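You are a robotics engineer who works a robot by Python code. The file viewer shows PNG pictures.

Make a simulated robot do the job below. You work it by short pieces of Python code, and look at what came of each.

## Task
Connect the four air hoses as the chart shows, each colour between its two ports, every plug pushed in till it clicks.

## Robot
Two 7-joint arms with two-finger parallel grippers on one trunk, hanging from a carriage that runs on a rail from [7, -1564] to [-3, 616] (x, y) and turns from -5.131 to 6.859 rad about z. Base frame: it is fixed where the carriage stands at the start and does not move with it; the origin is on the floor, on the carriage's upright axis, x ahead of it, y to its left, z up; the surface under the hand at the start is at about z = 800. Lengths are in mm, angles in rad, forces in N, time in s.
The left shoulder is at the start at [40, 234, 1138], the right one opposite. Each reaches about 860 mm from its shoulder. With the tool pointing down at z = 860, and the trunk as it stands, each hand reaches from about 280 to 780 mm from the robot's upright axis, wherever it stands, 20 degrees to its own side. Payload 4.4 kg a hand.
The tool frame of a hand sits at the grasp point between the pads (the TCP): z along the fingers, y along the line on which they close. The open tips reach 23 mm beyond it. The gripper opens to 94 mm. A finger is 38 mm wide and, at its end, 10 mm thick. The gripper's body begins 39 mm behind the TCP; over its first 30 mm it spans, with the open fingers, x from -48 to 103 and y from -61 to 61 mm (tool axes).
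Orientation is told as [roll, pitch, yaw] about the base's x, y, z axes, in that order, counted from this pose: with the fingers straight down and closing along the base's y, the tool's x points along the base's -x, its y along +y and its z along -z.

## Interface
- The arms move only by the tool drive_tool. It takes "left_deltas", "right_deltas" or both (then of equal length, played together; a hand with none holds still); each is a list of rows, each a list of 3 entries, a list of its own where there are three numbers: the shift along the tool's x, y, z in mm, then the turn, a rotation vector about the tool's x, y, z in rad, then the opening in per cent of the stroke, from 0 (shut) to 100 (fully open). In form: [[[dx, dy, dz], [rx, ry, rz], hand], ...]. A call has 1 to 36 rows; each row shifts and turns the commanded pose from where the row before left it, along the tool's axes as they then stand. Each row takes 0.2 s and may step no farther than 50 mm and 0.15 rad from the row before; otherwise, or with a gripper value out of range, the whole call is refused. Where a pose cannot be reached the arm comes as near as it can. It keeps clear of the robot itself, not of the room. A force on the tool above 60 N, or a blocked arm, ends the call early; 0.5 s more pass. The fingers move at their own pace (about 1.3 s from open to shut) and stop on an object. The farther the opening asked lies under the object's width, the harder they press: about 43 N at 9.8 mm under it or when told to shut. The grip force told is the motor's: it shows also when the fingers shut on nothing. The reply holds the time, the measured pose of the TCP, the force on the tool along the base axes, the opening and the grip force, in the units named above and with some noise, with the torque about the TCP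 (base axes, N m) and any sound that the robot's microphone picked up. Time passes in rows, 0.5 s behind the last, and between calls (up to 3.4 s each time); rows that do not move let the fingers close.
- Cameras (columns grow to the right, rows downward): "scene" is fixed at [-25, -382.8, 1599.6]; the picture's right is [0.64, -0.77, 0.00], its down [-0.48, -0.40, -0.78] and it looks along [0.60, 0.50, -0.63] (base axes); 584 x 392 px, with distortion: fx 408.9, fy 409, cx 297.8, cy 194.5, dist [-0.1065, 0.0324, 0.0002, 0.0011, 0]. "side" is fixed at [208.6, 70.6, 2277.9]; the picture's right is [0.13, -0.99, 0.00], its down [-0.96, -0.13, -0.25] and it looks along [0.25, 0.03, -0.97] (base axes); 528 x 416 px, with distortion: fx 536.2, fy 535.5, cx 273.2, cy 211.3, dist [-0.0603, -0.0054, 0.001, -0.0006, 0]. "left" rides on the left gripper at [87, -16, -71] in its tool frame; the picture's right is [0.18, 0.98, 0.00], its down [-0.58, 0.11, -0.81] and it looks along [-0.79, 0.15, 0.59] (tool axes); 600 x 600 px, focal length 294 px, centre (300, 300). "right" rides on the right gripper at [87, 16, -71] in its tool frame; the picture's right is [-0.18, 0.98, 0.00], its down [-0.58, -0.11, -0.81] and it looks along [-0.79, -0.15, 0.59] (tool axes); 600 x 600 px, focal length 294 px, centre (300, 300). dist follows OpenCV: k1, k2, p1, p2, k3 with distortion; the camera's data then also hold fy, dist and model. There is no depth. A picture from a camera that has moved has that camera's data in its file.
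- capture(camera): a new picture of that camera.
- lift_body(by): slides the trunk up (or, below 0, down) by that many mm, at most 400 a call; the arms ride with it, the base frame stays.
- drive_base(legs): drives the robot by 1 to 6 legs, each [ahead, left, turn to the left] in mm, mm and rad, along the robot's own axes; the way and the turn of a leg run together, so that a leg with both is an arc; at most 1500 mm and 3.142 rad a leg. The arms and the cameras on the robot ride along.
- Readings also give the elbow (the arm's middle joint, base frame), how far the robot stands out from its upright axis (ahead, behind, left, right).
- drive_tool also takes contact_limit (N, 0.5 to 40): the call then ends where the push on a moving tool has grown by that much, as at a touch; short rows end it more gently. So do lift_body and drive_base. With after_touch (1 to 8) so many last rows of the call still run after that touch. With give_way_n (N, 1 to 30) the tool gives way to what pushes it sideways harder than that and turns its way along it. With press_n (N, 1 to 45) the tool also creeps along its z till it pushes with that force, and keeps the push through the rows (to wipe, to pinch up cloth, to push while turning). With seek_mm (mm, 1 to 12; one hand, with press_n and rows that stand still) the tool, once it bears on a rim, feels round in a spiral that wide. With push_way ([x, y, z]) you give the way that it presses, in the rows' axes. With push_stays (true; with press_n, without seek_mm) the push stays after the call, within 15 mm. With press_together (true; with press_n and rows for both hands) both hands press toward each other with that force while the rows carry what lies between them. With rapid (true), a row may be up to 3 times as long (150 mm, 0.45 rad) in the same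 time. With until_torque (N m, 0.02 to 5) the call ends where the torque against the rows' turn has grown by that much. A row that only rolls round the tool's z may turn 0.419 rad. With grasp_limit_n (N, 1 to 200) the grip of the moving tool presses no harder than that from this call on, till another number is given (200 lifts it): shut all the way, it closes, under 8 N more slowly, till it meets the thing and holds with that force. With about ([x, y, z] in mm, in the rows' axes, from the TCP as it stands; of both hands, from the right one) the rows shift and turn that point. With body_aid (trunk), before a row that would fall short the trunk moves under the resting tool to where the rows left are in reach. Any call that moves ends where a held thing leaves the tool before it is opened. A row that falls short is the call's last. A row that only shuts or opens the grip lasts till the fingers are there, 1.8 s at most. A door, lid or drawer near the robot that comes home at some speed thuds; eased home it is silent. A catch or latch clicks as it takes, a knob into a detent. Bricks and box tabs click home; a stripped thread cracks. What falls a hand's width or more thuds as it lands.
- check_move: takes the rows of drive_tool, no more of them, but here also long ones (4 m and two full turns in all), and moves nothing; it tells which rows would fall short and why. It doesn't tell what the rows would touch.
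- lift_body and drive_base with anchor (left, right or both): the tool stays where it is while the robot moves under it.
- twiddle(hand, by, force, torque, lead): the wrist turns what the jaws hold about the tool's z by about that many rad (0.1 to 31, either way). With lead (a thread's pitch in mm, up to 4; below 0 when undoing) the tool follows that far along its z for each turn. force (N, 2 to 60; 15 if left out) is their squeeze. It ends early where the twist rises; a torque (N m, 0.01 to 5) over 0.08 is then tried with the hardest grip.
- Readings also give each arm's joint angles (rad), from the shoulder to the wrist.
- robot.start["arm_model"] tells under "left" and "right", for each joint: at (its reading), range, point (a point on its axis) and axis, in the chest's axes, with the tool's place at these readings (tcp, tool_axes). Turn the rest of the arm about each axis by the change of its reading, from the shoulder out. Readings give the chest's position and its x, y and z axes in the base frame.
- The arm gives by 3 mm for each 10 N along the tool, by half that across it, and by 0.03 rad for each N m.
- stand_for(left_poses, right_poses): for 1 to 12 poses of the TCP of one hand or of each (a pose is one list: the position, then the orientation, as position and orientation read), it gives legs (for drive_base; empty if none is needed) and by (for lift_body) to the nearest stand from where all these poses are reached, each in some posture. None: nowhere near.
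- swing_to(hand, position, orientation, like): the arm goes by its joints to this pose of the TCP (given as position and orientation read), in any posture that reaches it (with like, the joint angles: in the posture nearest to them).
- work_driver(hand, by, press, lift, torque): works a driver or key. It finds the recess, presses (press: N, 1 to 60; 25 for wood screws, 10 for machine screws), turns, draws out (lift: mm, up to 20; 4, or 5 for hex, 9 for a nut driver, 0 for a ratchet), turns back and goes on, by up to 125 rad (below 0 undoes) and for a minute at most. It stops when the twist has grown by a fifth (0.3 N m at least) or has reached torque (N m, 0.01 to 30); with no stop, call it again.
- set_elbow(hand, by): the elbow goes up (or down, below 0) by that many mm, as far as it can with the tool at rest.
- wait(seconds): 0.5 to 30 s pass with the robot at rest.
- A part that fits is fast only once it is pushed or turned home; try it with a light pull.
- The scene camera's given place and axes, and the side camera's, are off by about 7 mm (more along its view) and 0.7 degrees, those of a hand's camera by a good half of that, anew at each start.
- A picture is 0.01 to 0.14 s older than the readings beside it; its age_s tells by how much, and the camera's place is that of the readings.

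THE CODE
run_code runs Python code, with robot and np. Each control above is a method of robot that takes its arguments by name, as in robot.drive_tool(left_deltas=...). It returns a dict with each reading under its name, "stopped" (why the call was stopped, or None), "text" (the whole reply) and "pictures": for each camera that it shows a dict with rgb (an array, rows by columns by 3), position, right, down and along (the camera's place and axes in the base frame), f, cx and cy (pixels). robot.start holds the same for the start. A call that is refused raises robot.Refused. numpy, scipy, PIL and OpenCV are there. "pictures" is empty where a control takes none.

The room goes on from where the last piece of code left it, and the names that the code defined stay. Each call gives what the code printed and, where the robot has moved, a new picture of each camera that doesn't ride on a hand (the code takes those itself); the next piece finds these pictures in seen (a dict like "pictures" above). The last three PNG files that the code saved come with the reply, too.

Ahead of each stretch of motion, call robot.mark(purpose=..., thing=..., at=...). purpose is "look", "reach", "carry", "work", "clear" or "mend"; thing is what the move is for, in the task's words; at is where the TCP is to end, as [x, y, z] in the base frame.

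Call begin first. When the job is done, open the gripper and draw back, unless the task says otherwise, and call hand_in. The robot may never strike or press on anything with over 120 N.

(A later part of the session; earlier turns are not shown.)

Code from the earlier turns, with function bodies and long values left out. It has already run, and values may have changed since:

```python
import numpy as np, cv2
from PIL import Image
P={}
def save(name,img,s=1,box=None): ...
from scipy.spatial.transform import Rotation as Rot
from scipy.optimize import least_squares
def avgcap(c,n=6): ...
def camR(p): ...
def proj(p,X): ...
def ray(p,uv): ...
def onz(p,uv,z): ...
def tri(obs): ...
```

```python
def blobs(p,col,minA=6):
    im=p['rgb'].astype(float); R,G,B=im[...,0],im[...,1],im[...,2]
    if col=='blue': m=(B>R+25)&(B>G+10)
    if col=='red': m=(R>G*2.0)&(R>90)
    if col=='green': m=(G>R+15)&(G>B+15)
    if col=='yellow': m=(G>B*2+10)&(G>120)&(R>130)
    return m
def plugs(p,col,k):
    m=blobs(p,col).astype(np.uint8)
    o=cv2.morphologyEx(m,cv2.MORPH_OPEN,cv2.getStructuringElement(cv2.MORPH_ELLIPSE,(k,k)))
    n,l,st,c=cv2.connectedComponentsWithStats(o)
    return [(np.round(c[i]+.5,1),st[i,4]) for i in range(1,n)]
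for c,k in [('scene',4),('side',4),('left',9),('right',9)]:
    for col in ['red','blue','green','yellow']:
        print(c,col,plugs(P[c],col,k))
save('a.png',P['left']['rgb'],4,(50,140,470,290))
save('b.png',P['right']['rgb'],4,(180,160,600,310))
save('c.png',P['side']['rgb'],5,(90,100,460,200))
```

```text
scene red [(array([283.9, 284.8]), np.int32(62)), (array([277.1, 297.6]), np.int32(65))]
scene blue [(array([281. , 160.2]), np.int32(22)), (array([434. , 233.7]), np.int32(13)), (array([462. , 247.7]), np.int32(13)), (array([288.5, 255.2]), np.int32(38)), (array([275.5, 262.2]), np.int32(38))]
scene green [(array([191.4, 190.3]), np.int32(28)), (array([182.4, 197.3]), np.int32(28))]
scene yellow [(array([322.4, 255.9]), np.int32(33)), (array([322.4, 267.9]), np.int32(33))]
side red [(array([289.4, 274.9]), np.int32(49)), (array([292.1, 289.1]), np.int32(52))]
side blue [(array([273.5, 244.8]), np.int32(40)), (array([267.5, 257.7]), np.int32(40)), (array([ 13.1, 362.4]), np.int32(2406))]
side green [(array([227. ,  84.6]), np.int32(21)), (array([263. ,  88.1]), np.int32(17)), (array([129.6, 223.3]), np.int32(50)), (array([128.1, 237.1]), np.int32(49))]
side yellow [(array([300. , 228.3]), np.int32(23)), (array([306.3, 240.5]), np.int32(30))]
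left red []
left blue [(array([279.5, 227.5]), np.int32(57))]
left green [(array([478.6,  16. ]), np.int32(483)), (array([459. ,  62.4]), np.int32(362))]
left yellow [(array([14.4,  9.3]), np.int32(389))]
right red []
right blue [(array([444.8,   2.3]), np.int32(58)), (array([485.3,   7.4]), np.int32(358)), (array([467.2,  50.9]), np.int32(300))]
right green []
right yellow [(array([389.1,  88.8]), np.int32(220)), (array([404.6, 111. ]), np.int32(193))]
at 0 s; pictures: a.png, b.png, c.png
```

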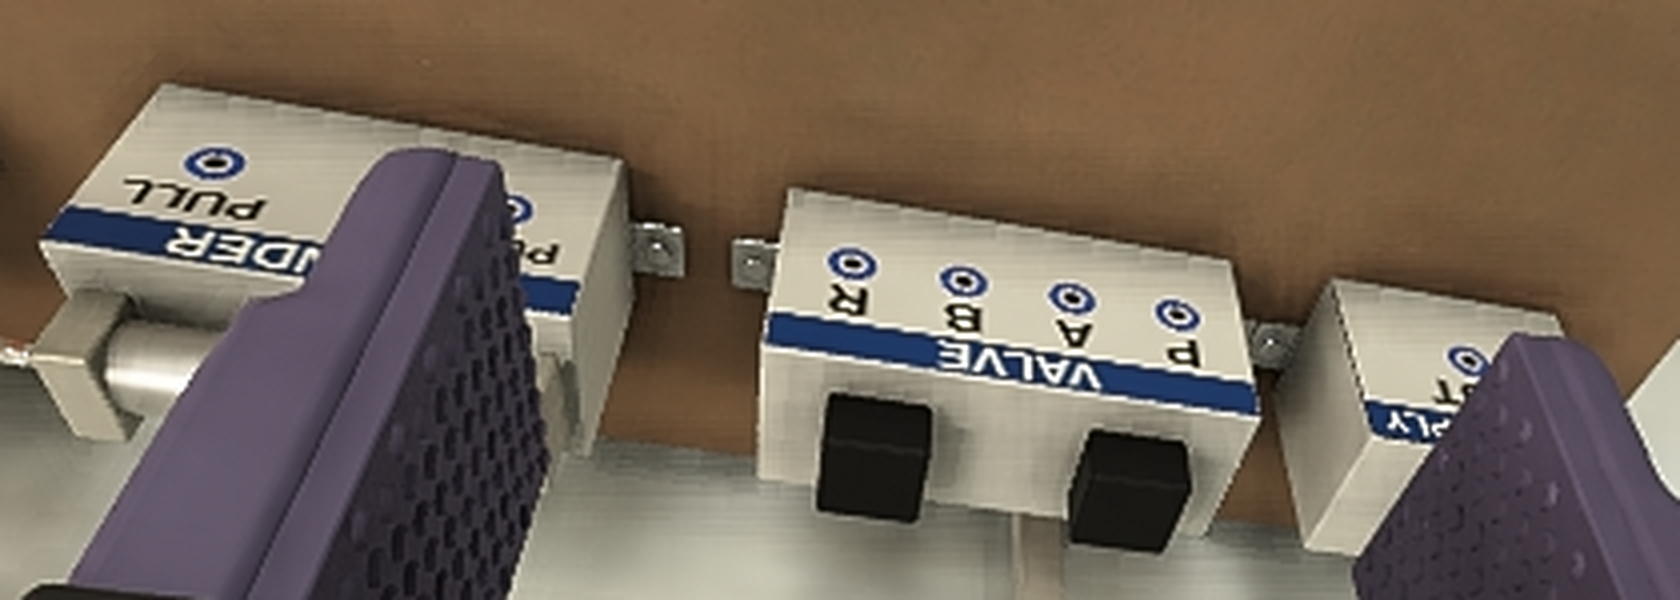

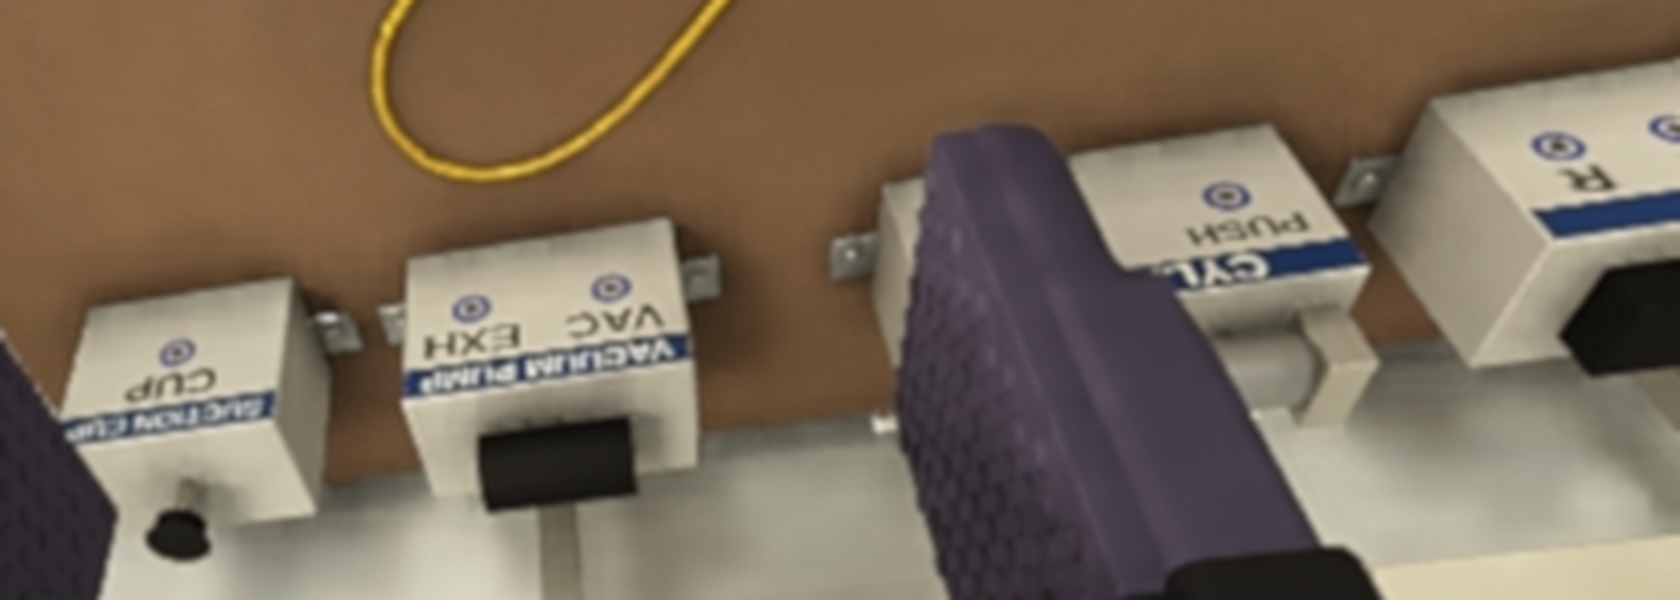

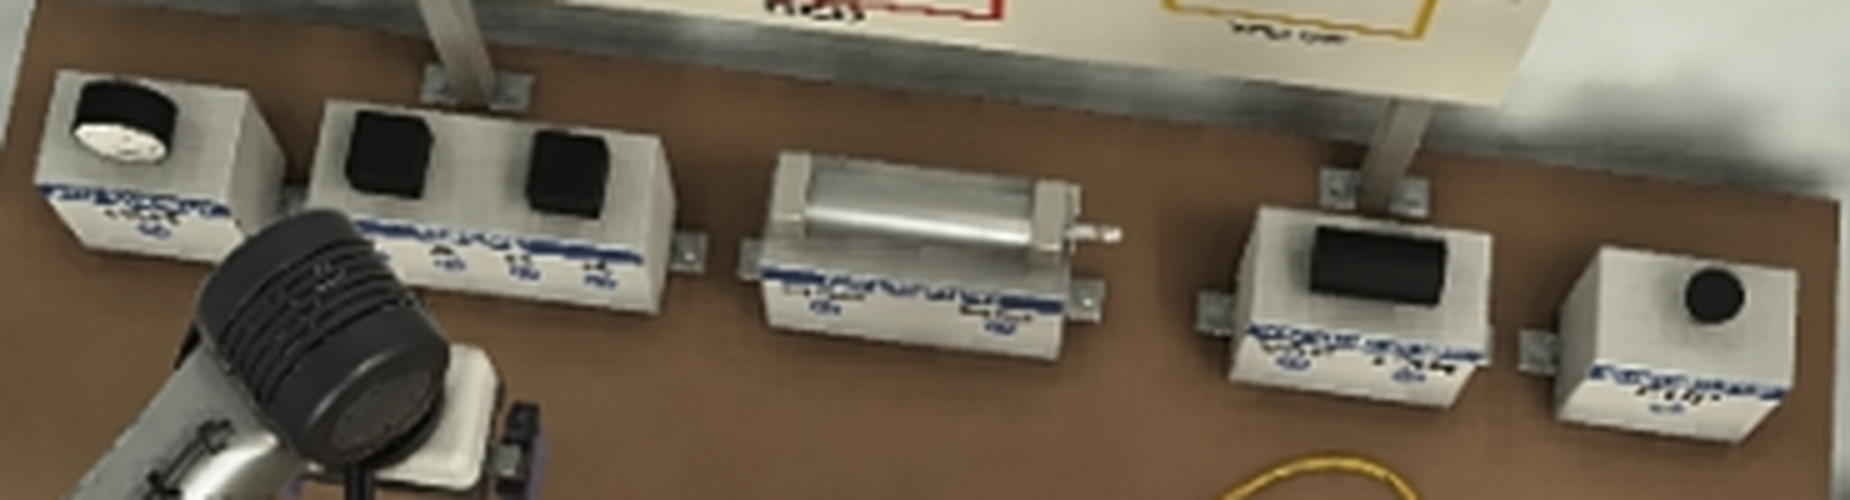

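```python
def L(u,v): return (50+u/4,140+v/4)
def Rr(u,v): return (180+u/4,160+v/4)
def Sd(u,v): return (90+u/5,100+v/5)
def Sc(u,v): return (160+u/5,20+v/5)
OBS={
'OUT':{'left':L(1467,360),'side':Sd(154,231),'scene':Sc(341,626)},
'P':{'left':L(1178,315),'scene':Sc(472,692)},
'A':{'left':L(1072,298),'side':Sd(450,264),'scene':Sc(520,716)},
'B':{'left':L(963,281),'side':Sd(524,273),'scene':Sc(571,741),'right':Rr(1674,128)},
'R':{'left':L(852,264),'side':Sd(600,281),'scene':Sc(624,767),'right':Rr(1559,146)},
'PUSH':{'right':Rr(1227,196),'side':Sd(825,307),'scene':Sc(788,850)},
'PULL':{'left':L(215,163),'side':Sd(1001,327),'scene':Sc(929,919)},
'VAC':{'right':Rr(611,288),'side':Sd(1293,361),'scene':Sc(1190,1050)},
'EXH':{'right':Rr(471,308),'side':Sd(1410,375),'scene':Sc(1303,1108)},
'CUP':{'right':Rr(177,353),'side':Sd(1667,408)},
'valveBR':{'left':L(790,188),'right':Rr(1433,99),'side':Sd(657,314),'scene':Sc(660,840)},
'valveBL':{'left':L(1230,260),'scene':Sc(446,727)},
'cylBL':{'left':L(623,160),'right':Rr(1271,124),'side':Sd(771,326),'scene':Sc(744,882)},
'cylBR':{'left':L(163,84),'side':Sd(1057,359),'scene':Sc(973,1001)},
'vacBL':{'right':Rr(669,218),'side':Sd(1231,379),'scene':Sc(1129,1080)},
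'vacBR':{'right':Rr(408,258),'side':Sd(1448,406),'scene':Sc(1341,1192)},
'cupBL':{'right':Rr(291,278),'side':Sd(1556,419),'scene':Sc(1453,1250)},
'cupBR':{'right':Rr(91,306),'side':Sd(1741,441)},
'supBR':{'left':L(1333,279),'scene':Sc(399,704)},
'supBL':{'left':L(1556,314),'side':Sd(86,248),'scene':Sc(295,651)},
'valveTR':{'left':L(764,345),'right':Rr(1552,238),'scene':Sc(655,712)},
'g1':{'left':(459,62.4),'side':(129.1,222.8),'scene':(190.4,189.6)},
'g2':{'left':(478.6,16),'side':(127.6,236.6),'scene':(181.4,196.6)},
'b1':{'right':(466.5,50.9),'side':(250+262/12,230+170/12),'scene':(255+322/10,235+194/10)},
'b2':{'right':(484.6,6.4),'side':(250+197/12,230+327/12),'scene':(255+194/10,235+264/10)},
'y1':{'right':(404.8,110.8),'side':(240+469/8,180+385/8),'scene':(255+666/10,235+204/10)},
'y2':{'right':(389.1,88.6),'side':(240+525/8,180+482/8),'scene':(255+664/10,235+321/10)},
'r1':{'side':(250+460/12,230+533/12),'scene':(255+278/10,235+493/10)},
'r2':{'side':(250+498/12,230+703/12),'scene':(255+212/10,235+621/10)},
}
cams=['scene','side','left','right']; names=list(OBS)
def adj(p,x):
    q=dict(p); R_=Rot.from_rotvec(x[3:6]).as_matrix()@camR(p)
    q['position']=p['position']+x[:3]; q['right'],q['down'],q['along']=R_.T; return q
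X0=np.array([tri([(P[c],np.array(uv)) for c,uv in OBS[n].items()])[0] for n in names])
def res(x):
    r=[]
    Q={c:adj(P[c],x[6*i:6*i+6]) for i,c in enumerate(cams)}
    X=x[26:].reshape(-1,3)
    for i,c in enumerate(cams):
        s=(5,0.008) if i<2 else (2.5,0.005)
        r+=list(x[6*i:6*i+3]/s[0])+list(x[6*i+3:6*i+6]/s[1])
    for j,n in enumerate(names):
        for c,uv in OBS[n].items(): r+=list((proj(Q[c],X[j])[0]-uv)/0.4)
        if n[-2:] in('BL','BR'): r.append((X[j,2]-x[24])/0.7)
        if len(n)==2 and n[1] in '12': r.append((X[j,2]-x[24]-x[25])/0.7)
    return np.array(r)
s=least_squares(res,np.r_[np.zeros(24),800,9,X0.ravel()],loss='soft_l1')
print(s.x[:24].reshape(4,6)*[1,1,1,1000,1000,1000],s.x[24:26])
Q={c:adj(P[c],s.x[6*i:6*i+6]) for i,c in enumerate(cams)}
W={n:s.x[26:].reshape(-1,3)[j] for j,n in enumerate(names)}
for n in names: print(n,W[n],[np.round(proj(Q[c],W[n])[0]-uv,1) for c,uv in OBS[n].items()])
camfix={c:s.x[6*i:6*i+6] for i,c in enumerate(cams)}
```

```text
[[-0.93  3.73 -2.2   2.68 14.38  9.78]
 [ 1.32 -0.56  3.63  0.58 -3.37 -9.3 ]
 [ 1.87 -1.77 -3.04 -2.61 -7.14  4.11]
 [-2.05  0.88  2.31  5.97  1.01  1.14]] [801.86   5.85]
OUT [722.75 576.92 841.78] [array([0. , 0.1]), array([ 0.2, -0.1]), array([-0.2,  0.1])]
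P [722.51 448.31 842.88] [array([ 0., -0.]), array([ 0., -0.])]
A [721.95 403.54 843.74] [array([-0.,  0.]), array([-0.2,  0.1]), array([0.1, 0. ])]
B [722.53 359.4  843.27] [array([0.1, 0. ]), array([ 0.3, -0. ]), array([0.2, 0.1]), array([ 0.1, -0. ])]
R [721.83 315.42 844.77] [array([0.1, 0.1]), array([0.2, 0.2]), array([-0.2, -0.1]), array([-0.1,  0. ])]
PUSH [722.5  186.73 844.51] [array([-0.1, -0.1]), array([-0.1,  0. ]), array([-0. , -0.3])]
PULL [722.25  85.73 845.02] [array([0. , 0.1]), array([0. , 0.2]), array([-0. ,  0.1])]
VAC [723.67 -80.55 844.34] [array([-0., -0.]), array([ 0. , -0.1]), array([-0., -0.])]
EXH [ 723.51 -147.04  844.14] [array([ 0. , -0.1]), array([-0.,  0.]), array([ 0.1, -0.1])]
CUP [ 720.65 -292.7   848.95] [array([0.1, 0. ]), array([0.1, 0.1])]
valveBR [721.9  286.76 801.82] [array([-0. , -0.1]), array([-0., -0.]), array([ 0.1, -0.2]), array([-0.1, -0.2])]
valveBL [720.91 475.08 802.  ] [array([0.1, 0.1]), array([0.2, 0.4])]
cylBL [722.23 220.4  801.73] [array([-0.1, -0. ]), array([-0.1,  0.1]), array([-0.2, -0. ]), array([-0.3, -0.1])]
cylBR [722.7   51.81 801.93] [array([ 0. , -0.1]), array([-0., -0.]), array([0.1, 0. ])]
vacBL [723.05 -49.53 801.87] [array([-0.1,  0.2]), array([-0.2,  0. ]), array([-0.2,  0.2])]
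vacBR [ 722.53 -178.01  801.94] [array([ 0.4, -0. ]), array([0.4, 0. ]), array([0.1, 0.2])]
cupBL [ 723.2  -240.1   801.92] [array([-0.1, -0.2]), array([ 0. , -0.2]), array([-0., -0.])]
cupBR [ 722.4  -348.26  801.76] [array([-0. ,  0.2]), array([-0.1,  0.2])]
supBR [721.66 522.54 801.83] [array([-0., -0.]), array([ 0. , -0.1])]
supBL [720.65 629.34 801.75] [array([0. , 0.1]), array([0.1, 0.2]), array([ 0. , -0.1])]
valveTR [722.6  287.66 897.35] [array([ 0. , -0.2]), array([0.1, 0.2]), array([0.2, 0.1])]
g1 [508.3  521.26 807.81] [array([-0.1, -0. ]), array([-0.6,  0.1]), array([0.1, 0.1])]
g2 [468.91 517.16 807.68] [array([-0.2, -0.1]), array([-0.3, -0.1]), array([-0.2, -0.1])]
b1 [498.27 109.97 807.76] [array([0.1, 0. ]), array([ 0.1, -0.1]), array([0.1, 0.2])]
b2 [459.83 119.71 807.66] [array([ 0.1, -0. ]), array([ 0.3, -0.1]), array([0. , 0.1])]
y1 [553.33  40.89 807.62] [array([-0.1, -0.1]), array([ 0. , -0.1]), array([-0.1, -0.3])]
y2 [521.45  17.35 807.62] [array([-0.1, -0.1]), array([ 0.1, -0.2]), array([-0.3, -0.2])]
r1 [419.18  54.71 807.76] [array([-0.1,  0. ]), array([0.1, 0.1])]
r2 [381.3   41.58 807.74] [array([-0.1,  0.1]), array([0.1, 0. ])]
at 0 s; pictures: none, as the robot has not moved
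```

```python
def ortho(p,xr,yr,z,res=1.0,grid=50):
    xs=np.arange(xr[1],xr[0],-res); ys=np.arange(yr[1],yr[0],-res)
    XX,YY=np.meshgrid(xs,ys,indexing='ij')
    uv=proj(p,np.stack([XX.ravel(),YY.ravel(),np.full(XX.size,z)],1))-0.5
    im=cv2.remap(p['rgb'],uv[:,0].reshape(XX.shape).astype(np.float32),uv[:,1].reshape(XX.shape).astype(np.float32),cv2.INTER_CUBIC)
    im=im.copy()
    if grid:
        ov=im.copy()
        for x in np.arange(np.ceil(xr[0]/grid)*grid,xr[1],grid):
            r=int(round((xr[1]-x)/res)); cv2.line(ov,(0,r),(im.shape[1],r),(255,255,255),1)
        for y in np.arange(np.ceil(yr[0]/grid)*grid,yr[1],grid):
            c=int(round((yr[1]-y)/res)); cv2.line(ov,(c,0),(c,im.shape[0]),(255,255,255),1)
        im=(im*0.75+ov*0.25).astype(np.uint8)
        for x in np.arange(np.ceil(xr[0]/grid)*grid,xr[1],grid):
            r=int(round((xr[1]-x)/res)); cv2.putText(im,str(int(x)),(2,r-2),0,0.45,(255,255,255),1)
        for y in np.arange(np.ceil(yr[0]/grid)*grid,yr[1],grid):
            c=int(round((yr[1]-y)/res)); cv2.putText(im,str(int(y)),(c+2,12),0,0.45,(255,255,255),1)
    return im
save('a.png',ortho(Q['side'],(250,900),(-420,720),807,0.66))
save('b.png',ortho(Q['right'],(440,720),(-280,160),808,0.25,20))
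save('c.png',ortho(Q['left'],(440,560),(420,580),808,0.125,10))
```

```text
at 0 s; pictures: a.png, b.png, c.png
```

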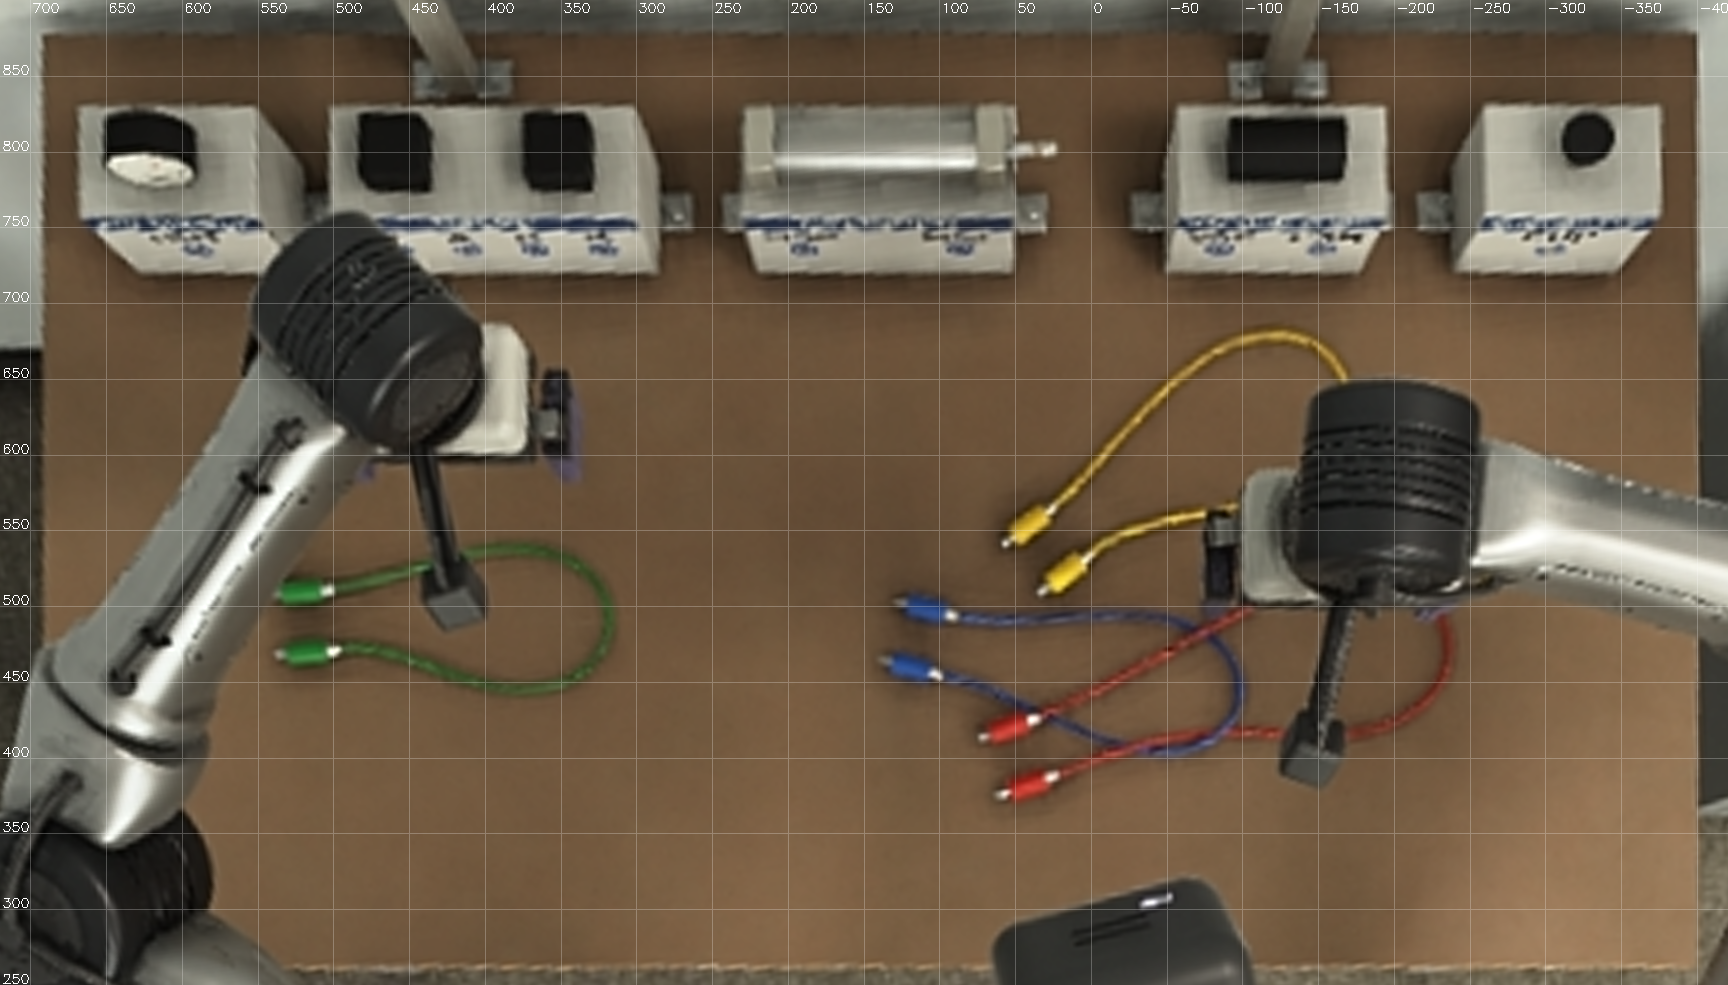

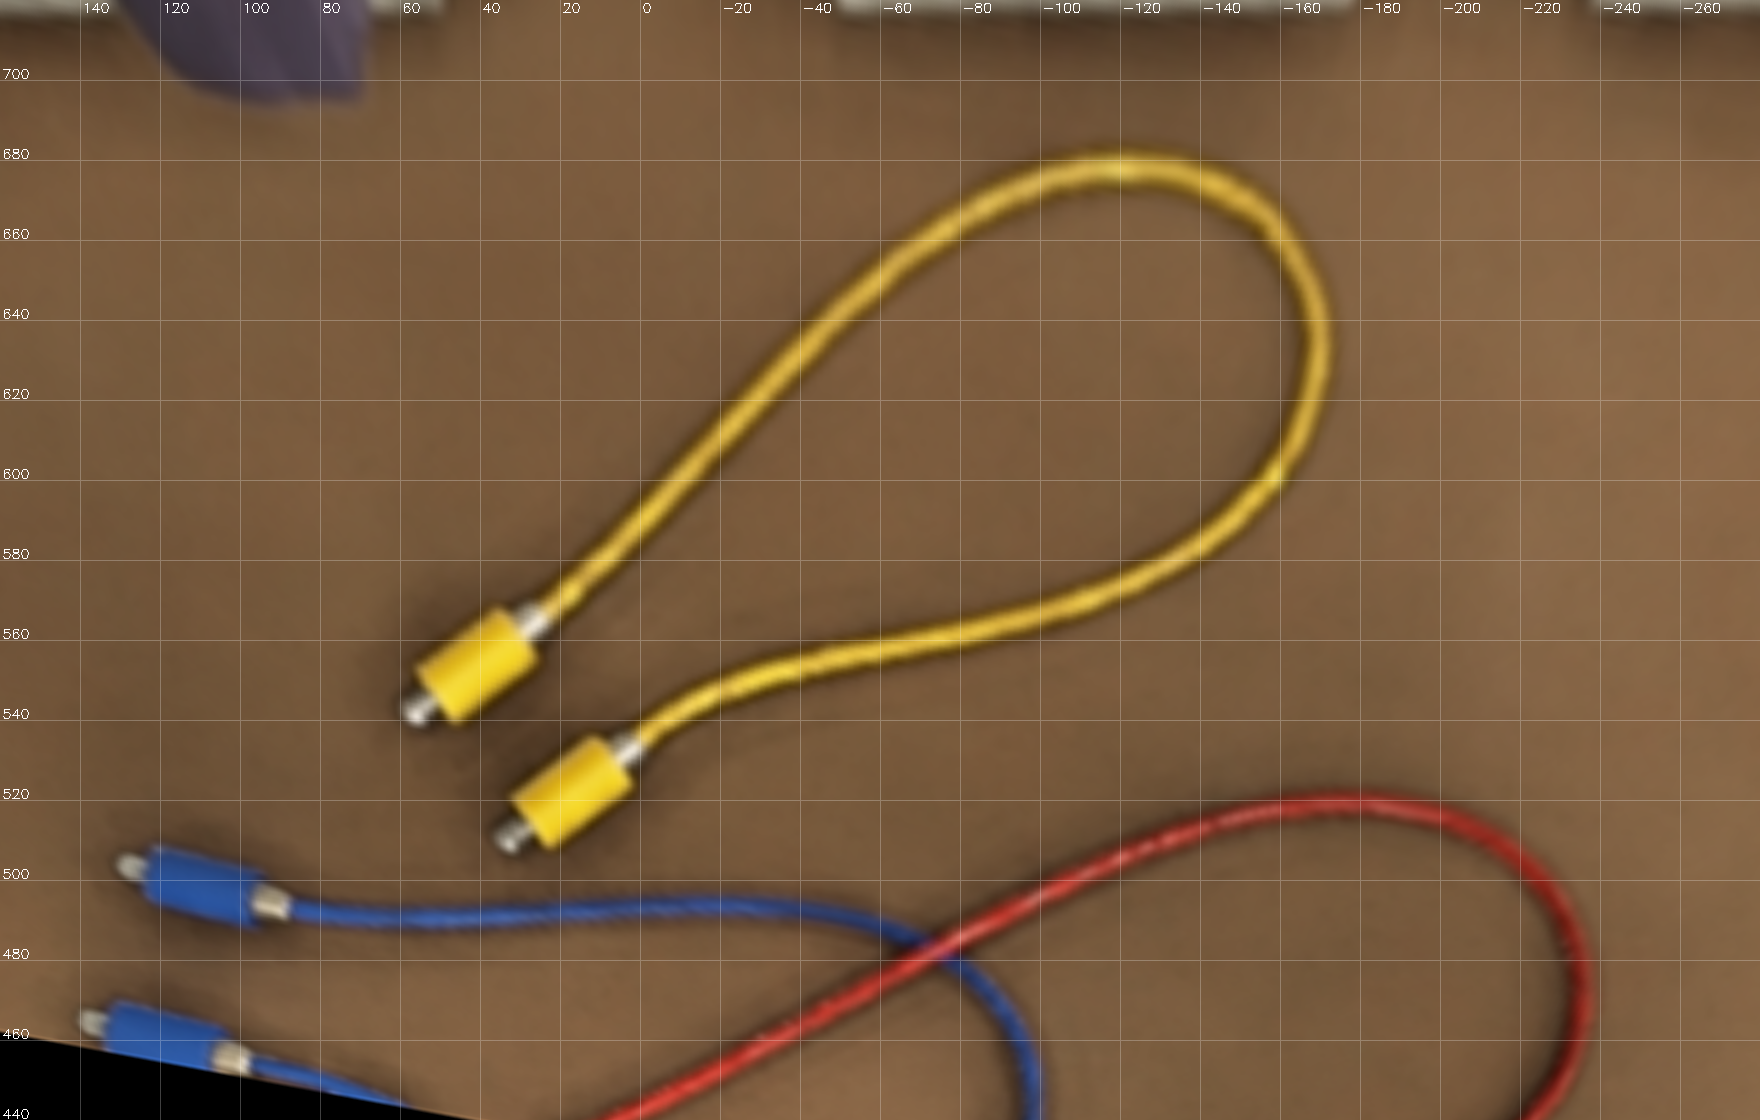

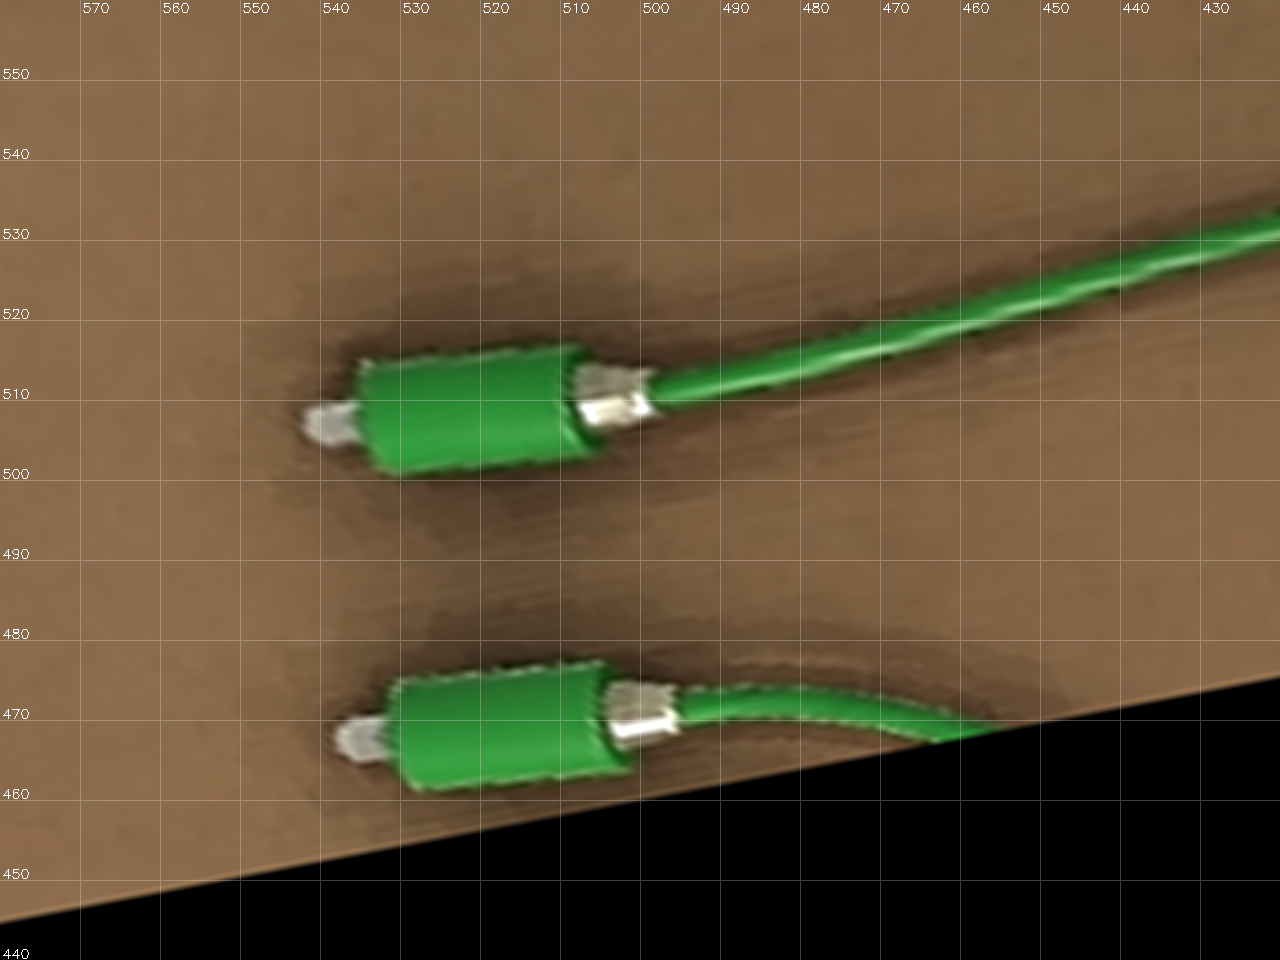

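```python
R0=np.diag([-1.,1,-1])
def Rof(o): return Rot.from_euler('xyz',o).as_matrix()@R0
def oof(R_): return Rot.from_matrix(R_@R0.T).as_euler('xyz')
st=robot.start
def drawpts(p,box,s,segs,col=(255,0,0),img=None):
    if img is None:
        img=np.array(Image.fromarray(p['rgb'][box[1]:box[3],box[0]:box[2]]).resize(((box[2]-box[0])*s,(box[3]-box[1])*s),Image.LANCZOS))
    for a,b in segs:
        uv=(proj(p,[a,b])-box[:2])*s
        cv2.line(img,tuple(np.round(uv[0]).astype(int).tolist()),tuple(np.round(uv[1]).astype(int).tolist()),col,1,cv2.LINE_AA)
    return img
def boxsegs(lo,hi,T=None):
    import itertools
    c=[np.array([(lo,hi)[i][0],(lo,hi)[j][1],(lo,hi)[k][2]],float) for i,j,k in itertools.product((0,1),repeat=3)]
    if T is not None: c=[T[0]+T[1]@x for x in c]
    return [(c[a],c[b]) for a in range(8) for b in range(a+1,8) if bin(a^b).count('1')==1]
T=(np.array(st['right_position']),Rof(st['right_orientation']))
b=(280,100,410,215)
im=drawpts(Q['scene'],b,10,boxsegs((-48,-61,-69),(103,61,-39),T))
im=drawpts(Q['scene'],b,10,boxsegs((-19,47,-30),(19,57,23),T)+boxsegs((-19,-57,-30),(19,-47,23),T),(0,255,0),im)
save('a.png',im)
T=(np.array(st['left_position']),Rof(st['left_orientation']))
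b=(170,45,270,145)
im=drawpts(Q['scene'],b,10,boxsegs((-48,-61,-69),(103,61,-39),T))
im=drawpts(Q['scene'],b,10,boxsegs((-19,47,-30),(19,57,23),T)+boxsegs((-19,-57,-30),(19,-47,23),T),(0,255,0),im)
save('b.png',im)
b=(0,100,600,500)
im=drawpts(P['left'],b,3,boxsegs((-19,47,-30),(19,57,23),T)+boxsegs((-19,-57,-30),(19,-47,23),T),(0,255,0))
save('c.png',im)
# tops
print('valve top',tri([(Q['left'],np.array(L(828,394))),(Q['scene'],np.array(Sc(640,678)))]))
for nm,uv in dict(sol1=L(828,394),sol2=L(931,405),sol3=L(1088,429),cap=L(68,290),cap2=L(128,298)).items(): print(nm,onz(Q['left'],uv,897.3))
print(onz(Q['right'],Rr(1302,315),897.3),onz(Q['right'],Rr(1348,311),897.3))
```

```text
valve top (array([735.98, 312.11, 904.31]), [array([-0. ,  0.2]), array([-0.1,  0.1])])
sol1 [742.08 312.01 897.3 ]
sol2 [740.17 350.95 897.3 ]
sol3 [740.91 412.77 897.3 ]
cap [744.33  50.87 897.3 ]
cap2 [744.07  69.9  897.3 ]
[747.08 204.86 897.3 ] [748.33 223.11 897.3 ]
at 0 s; pictures: a.png, b.png, c.png
```

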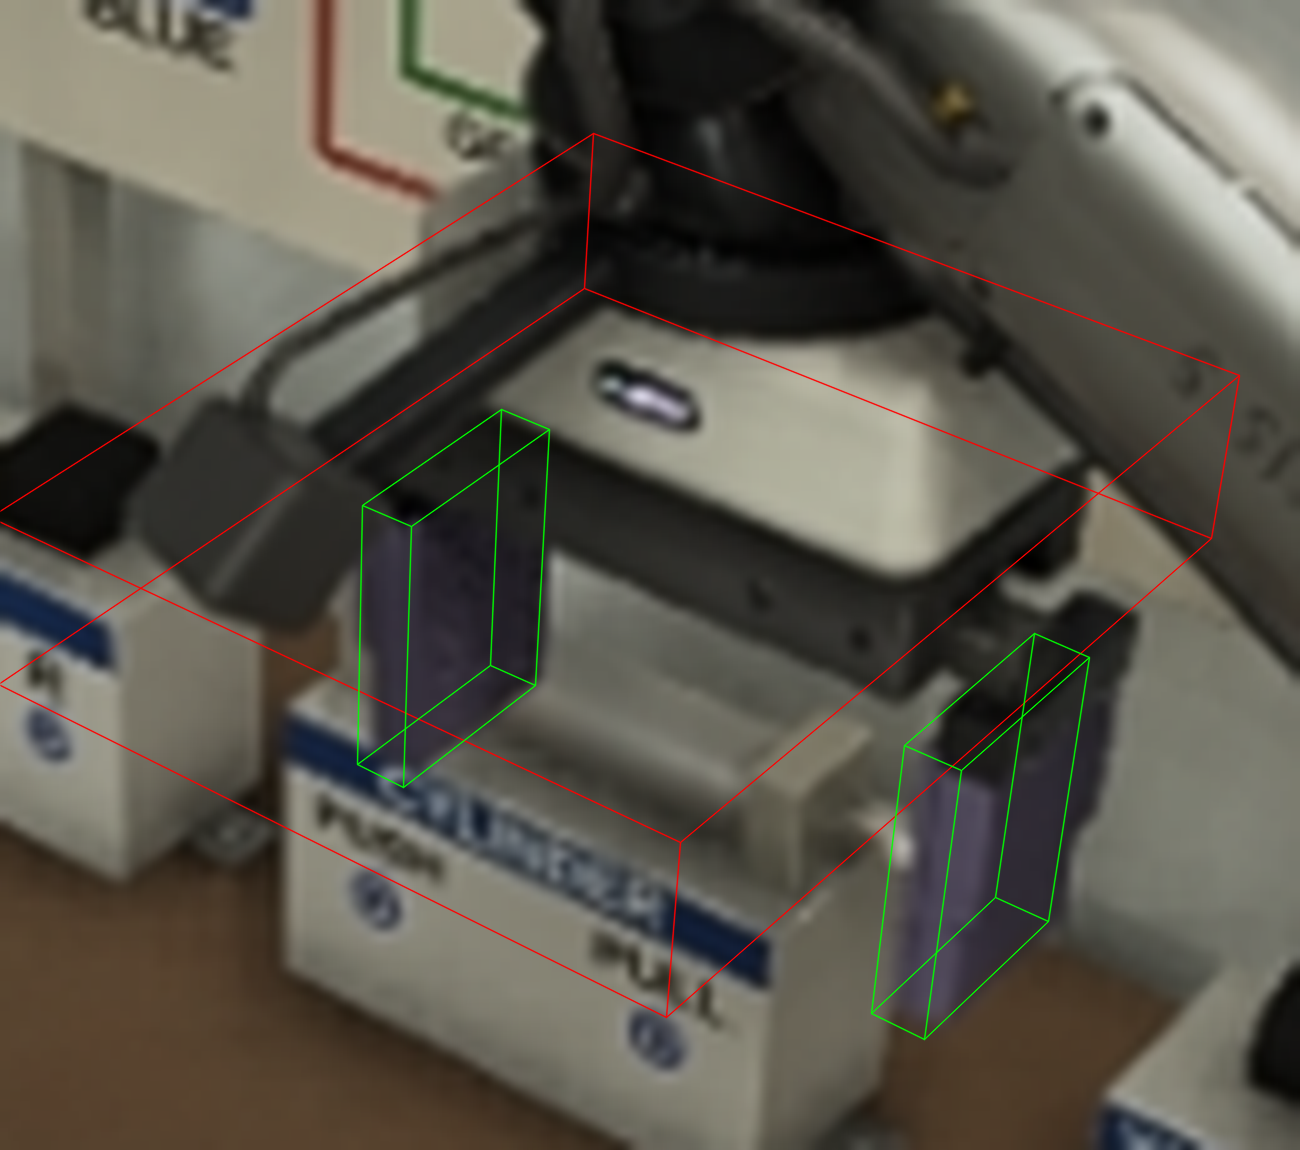

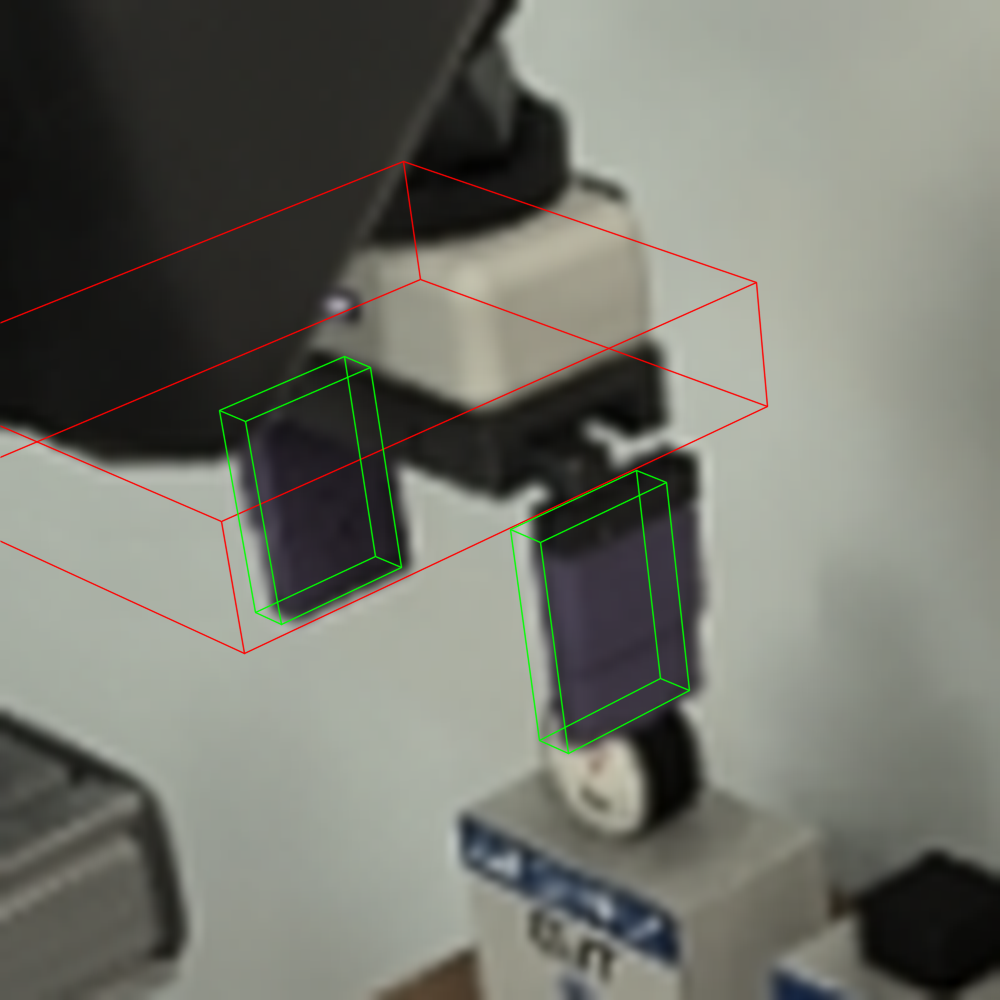

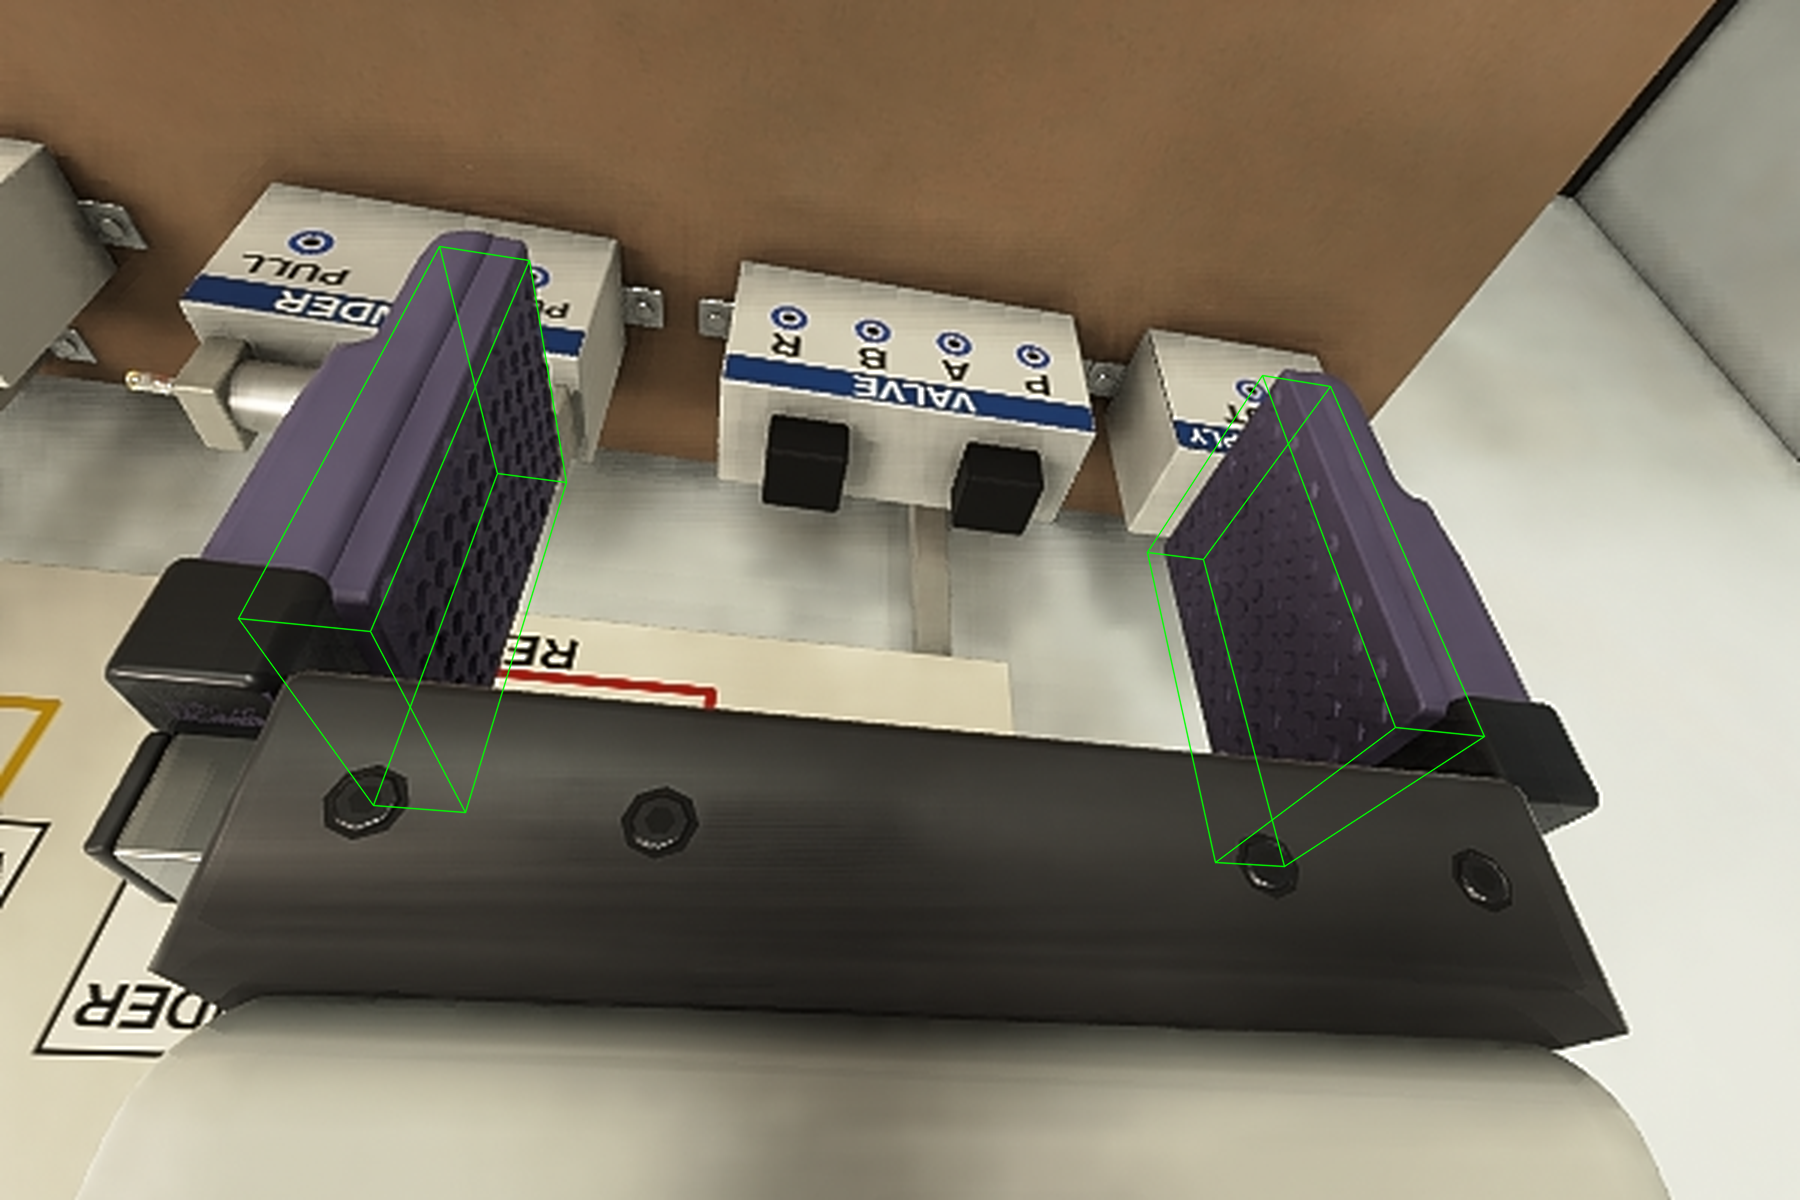

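```python
AM=robot.start['arm_model']
def fk(h,q,chest=(np.array([1.,0,1137.6]),np.eye(3))):
    m=AM[h]; Rm=np.eye(3); t=np.zeros(3); pts=[]
    for i in range(7):
        a=np.array(m['axis'][i]); a=a/np.linalg.norm(a); p=np.array(m['point'][i])
        pts.append(chest[0]+chest[1]@(Rm@p+t))
        Ri=Rot.from_rotvec(a*(q[i]-m['at'][i])).as_matrix()
        t=Rm@(p-Ri@p)+t; Rm=Rm@Ri
    return chest[0]+chest[1]@(Rm@np.array(m['tcp'])+t), chest[1]@Rm@np.array(m['tool_axes']).T, pts
def ik(h,pos,R_,q0,chest=(np.array([1.,0,1137.6]),np.eye(3)),w=3):
    lo,hi=np.array(AM[h]['range']).T
    def f(q):
        p,Rq,_=fk(h,q,chest)
        return np.r_[p-pos,300*Rot.from_matrix(Rq@R_.T).as_rotvec(),w*(q-q0)]
    s=least_squares(f,np.clip(q0,lo+1e-3,hi-1e-3),bounds=(lo,hi))
    return s.x,np.linalg.norm(s.fun[:6]),fk(h,s.x,chest)[2][3]
def rows_to(p0,R0_,way,grip):
    # way: list of (pos,R) -> rows
    rows=[]; p,Rc=np.array(p0,float),R0_
    for i,(pn,Rn) in enumerate(way):
        g=grip[i] if hasattr(grip,'__len__') else grip
        rows.append([(Rc.T@(pn-p)).tolist(),Rot.from_matrix(Rc.T@Rn).as_rotvec().tolist(),float(g)])
        p,Rc=pn,Rn
    return rows
def G(yawdeg,tilt=0): return Rof([0,-np.radians(tilt),np.radians(yawdeg)])
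print(G(0,6)[:,2])
ql=np.array(st['left_joint angles']); qr=np.array(st['right_joint angles'])
qrf=qr+np.array([0,0,0,0,np.pi,-2*qr[5],np.pi])
for nm,h,q0,pos,yaw in [('g1','left',ql,(508,510,825),95),('PUSH','left',ql,(700,187,861),0),('B','left',ql,(700,359,861),0),('A','left',ql,(700,403,861),0),('P','left',ql,(700,448,861),0),('PULL','left',ql,(700,86,861),0),
  ('r1','left',ql,(422,45,825),110),('b1','left',ql,(496,100,825),76),
  ('y1','right',qr,(560,32,825),127),('VAC','right',qr,(700,-80,861),0),('CUP','right',qr,(700,-293,861),0),
  ('y1f','right',qrf,(560,32,825),127),('VACf','right',qrf,(700,-80,861),0),('CUPf','right',qrf,(700,-293,861),0),('r1f','right',qrf,(422,45,825),110),('PULLf','right',qrf,(700,86,861),0)]:
    print(nm,*ik(h,np.array(pos,float),G(yaw,5),q0))
def line(h,p1,R1,n,src=None):
    src=src or st
    p0=np.array(src[h+'_position']); Ra=Rof(src[h+'_orientation']); rv=Rot.from_matrix(Ra.T@R1).as_rotvec()
    return rows_to(p0,Ra,[(p0+(np.array(p1)-p0)*k/n,Ra@Rot.from_rotvec(rv*k/n).as_matrix()) for k in range(1,n+1)],100)
print(robot.check_move(right_deltas=line('right',(560,32,825),G(127,5),16))['text'])
print(robot.check_move(left_deltas=line('left',(508,510,825),G(95,5),16))['text'])
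print(robot.check_move(left_deltas=line('left',(422,45,825),G(110,5),16))['text'])
print(robot.check_move(left_deltas=line('left',(700,403,861),G(0,5),16))['text'])
```

```text
[ 0.1   0.   -0.99]
g1 [ 1.16  1.17 -1.44  1.49  1.35 -1.35  2.  ] 0.07229413834867017 [ 202.    567.56 1072.47]
PUSH [ 1.35  0.35 -1.47  0.91  1.34 -1.39  0.57] 0.08754430191132968 [ 395.63  332.58 1061.71]
B [ 1.34  0.57 -1.43  0.82  1.4  -1.37  0.26] 0.11190651090708385 [ 365.72  409.45 1066.35]
A [ 1.34  0.59 -1.43  0.73  1.42 -1.36  0.14] 0.14593896955527028 [ 362.28  416.41 1068.24]
P [ 1.35  0.58 -1.42  0.58  1.45 -1.35 -0.01] 0.23577242962221828 [ 364.02  414.19 1070.58]
PULL [ 1.37  0.14 -1.49  0.78  1.34 -1.39  0.65] 0.12458532604156763 [ 408.74  254.91 1063.4 ]
r1 [ 0.69  0.28 -0.96  1.86  0.77 -2.01  3.  ] 30.128975291321048 [287.15 314.02 865.15]
b1 [ 1.07  0.48 -1.33  1.75  1.08 -1.71  2.52] 0.08217581198465801 [348.09 379.49 976.96]
y1 [ 1.91 -0.08 -2.57  1.77 -2.07  0.36 -3.  ] 140.26156524075213 [ 400.23 -186.1  1236.91]
VAC [ 1.38  0.12 -1.55  0.77 -1.75  1.37 -2.48] 0.15961653891811795 [ 410.16 -249.83 1068.96]
CUP [ 1.36  0.51 -1.49  0.9  -1.74  1.36 -2.74] 0.11930768727509103 [ 376.52 -388.78 1068.37]
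y1f [ 1.31  0.14 -1.61  1.25  1.43 -1.38 -1.1 ] 0.1471106838248493 [ 403.62 -256.31 1041.41]
VACf [ 1.38  0.12 -1.55  0.77  1.39 -1.37  0.66] 0.15970555944895076 [ 410.16 -249.8  1068.97]
CUPf [ 1.36  0.51 -1.49  0.9   1.4  -1.36  0.4 ] 0.11936170364349391 [ 376.53 -388.76 1068.38]
r1f [ 1.31  0.23 -1.7   1.77  1.31 -1.36 -0.35] 0.08381575129981038 [ 399.05 -289.95 1037.93]
PULLf [ 1.39 -0.37 -1.58  0.19  1.43 -1.31  0.57] 23.419880070094983 [ 373.72  -70.29 1077.38]
right hand would fall short: row 9, 10, 11, 12, 13, 14, 15, 16 (row 9: joint 7 at its end (1 is at the shoulder); short by 8.0 mm and 0.035 rad; another posture of the arm reaches the last pose; with body_aid the robot looks for a place from which the rows are in reach)
every row is in reach
left hand would fall short: row 15, 16 (row 15: joint 6, 7 at its end (1 is at the shoulder); short by 18.0 mm and 0.087 rad; another posture of the arm reaches the last pose; with body_aid the robot looks for a place from which the rows are in reach)
every row is in reach
at 0 s; pictures: scene, side
```

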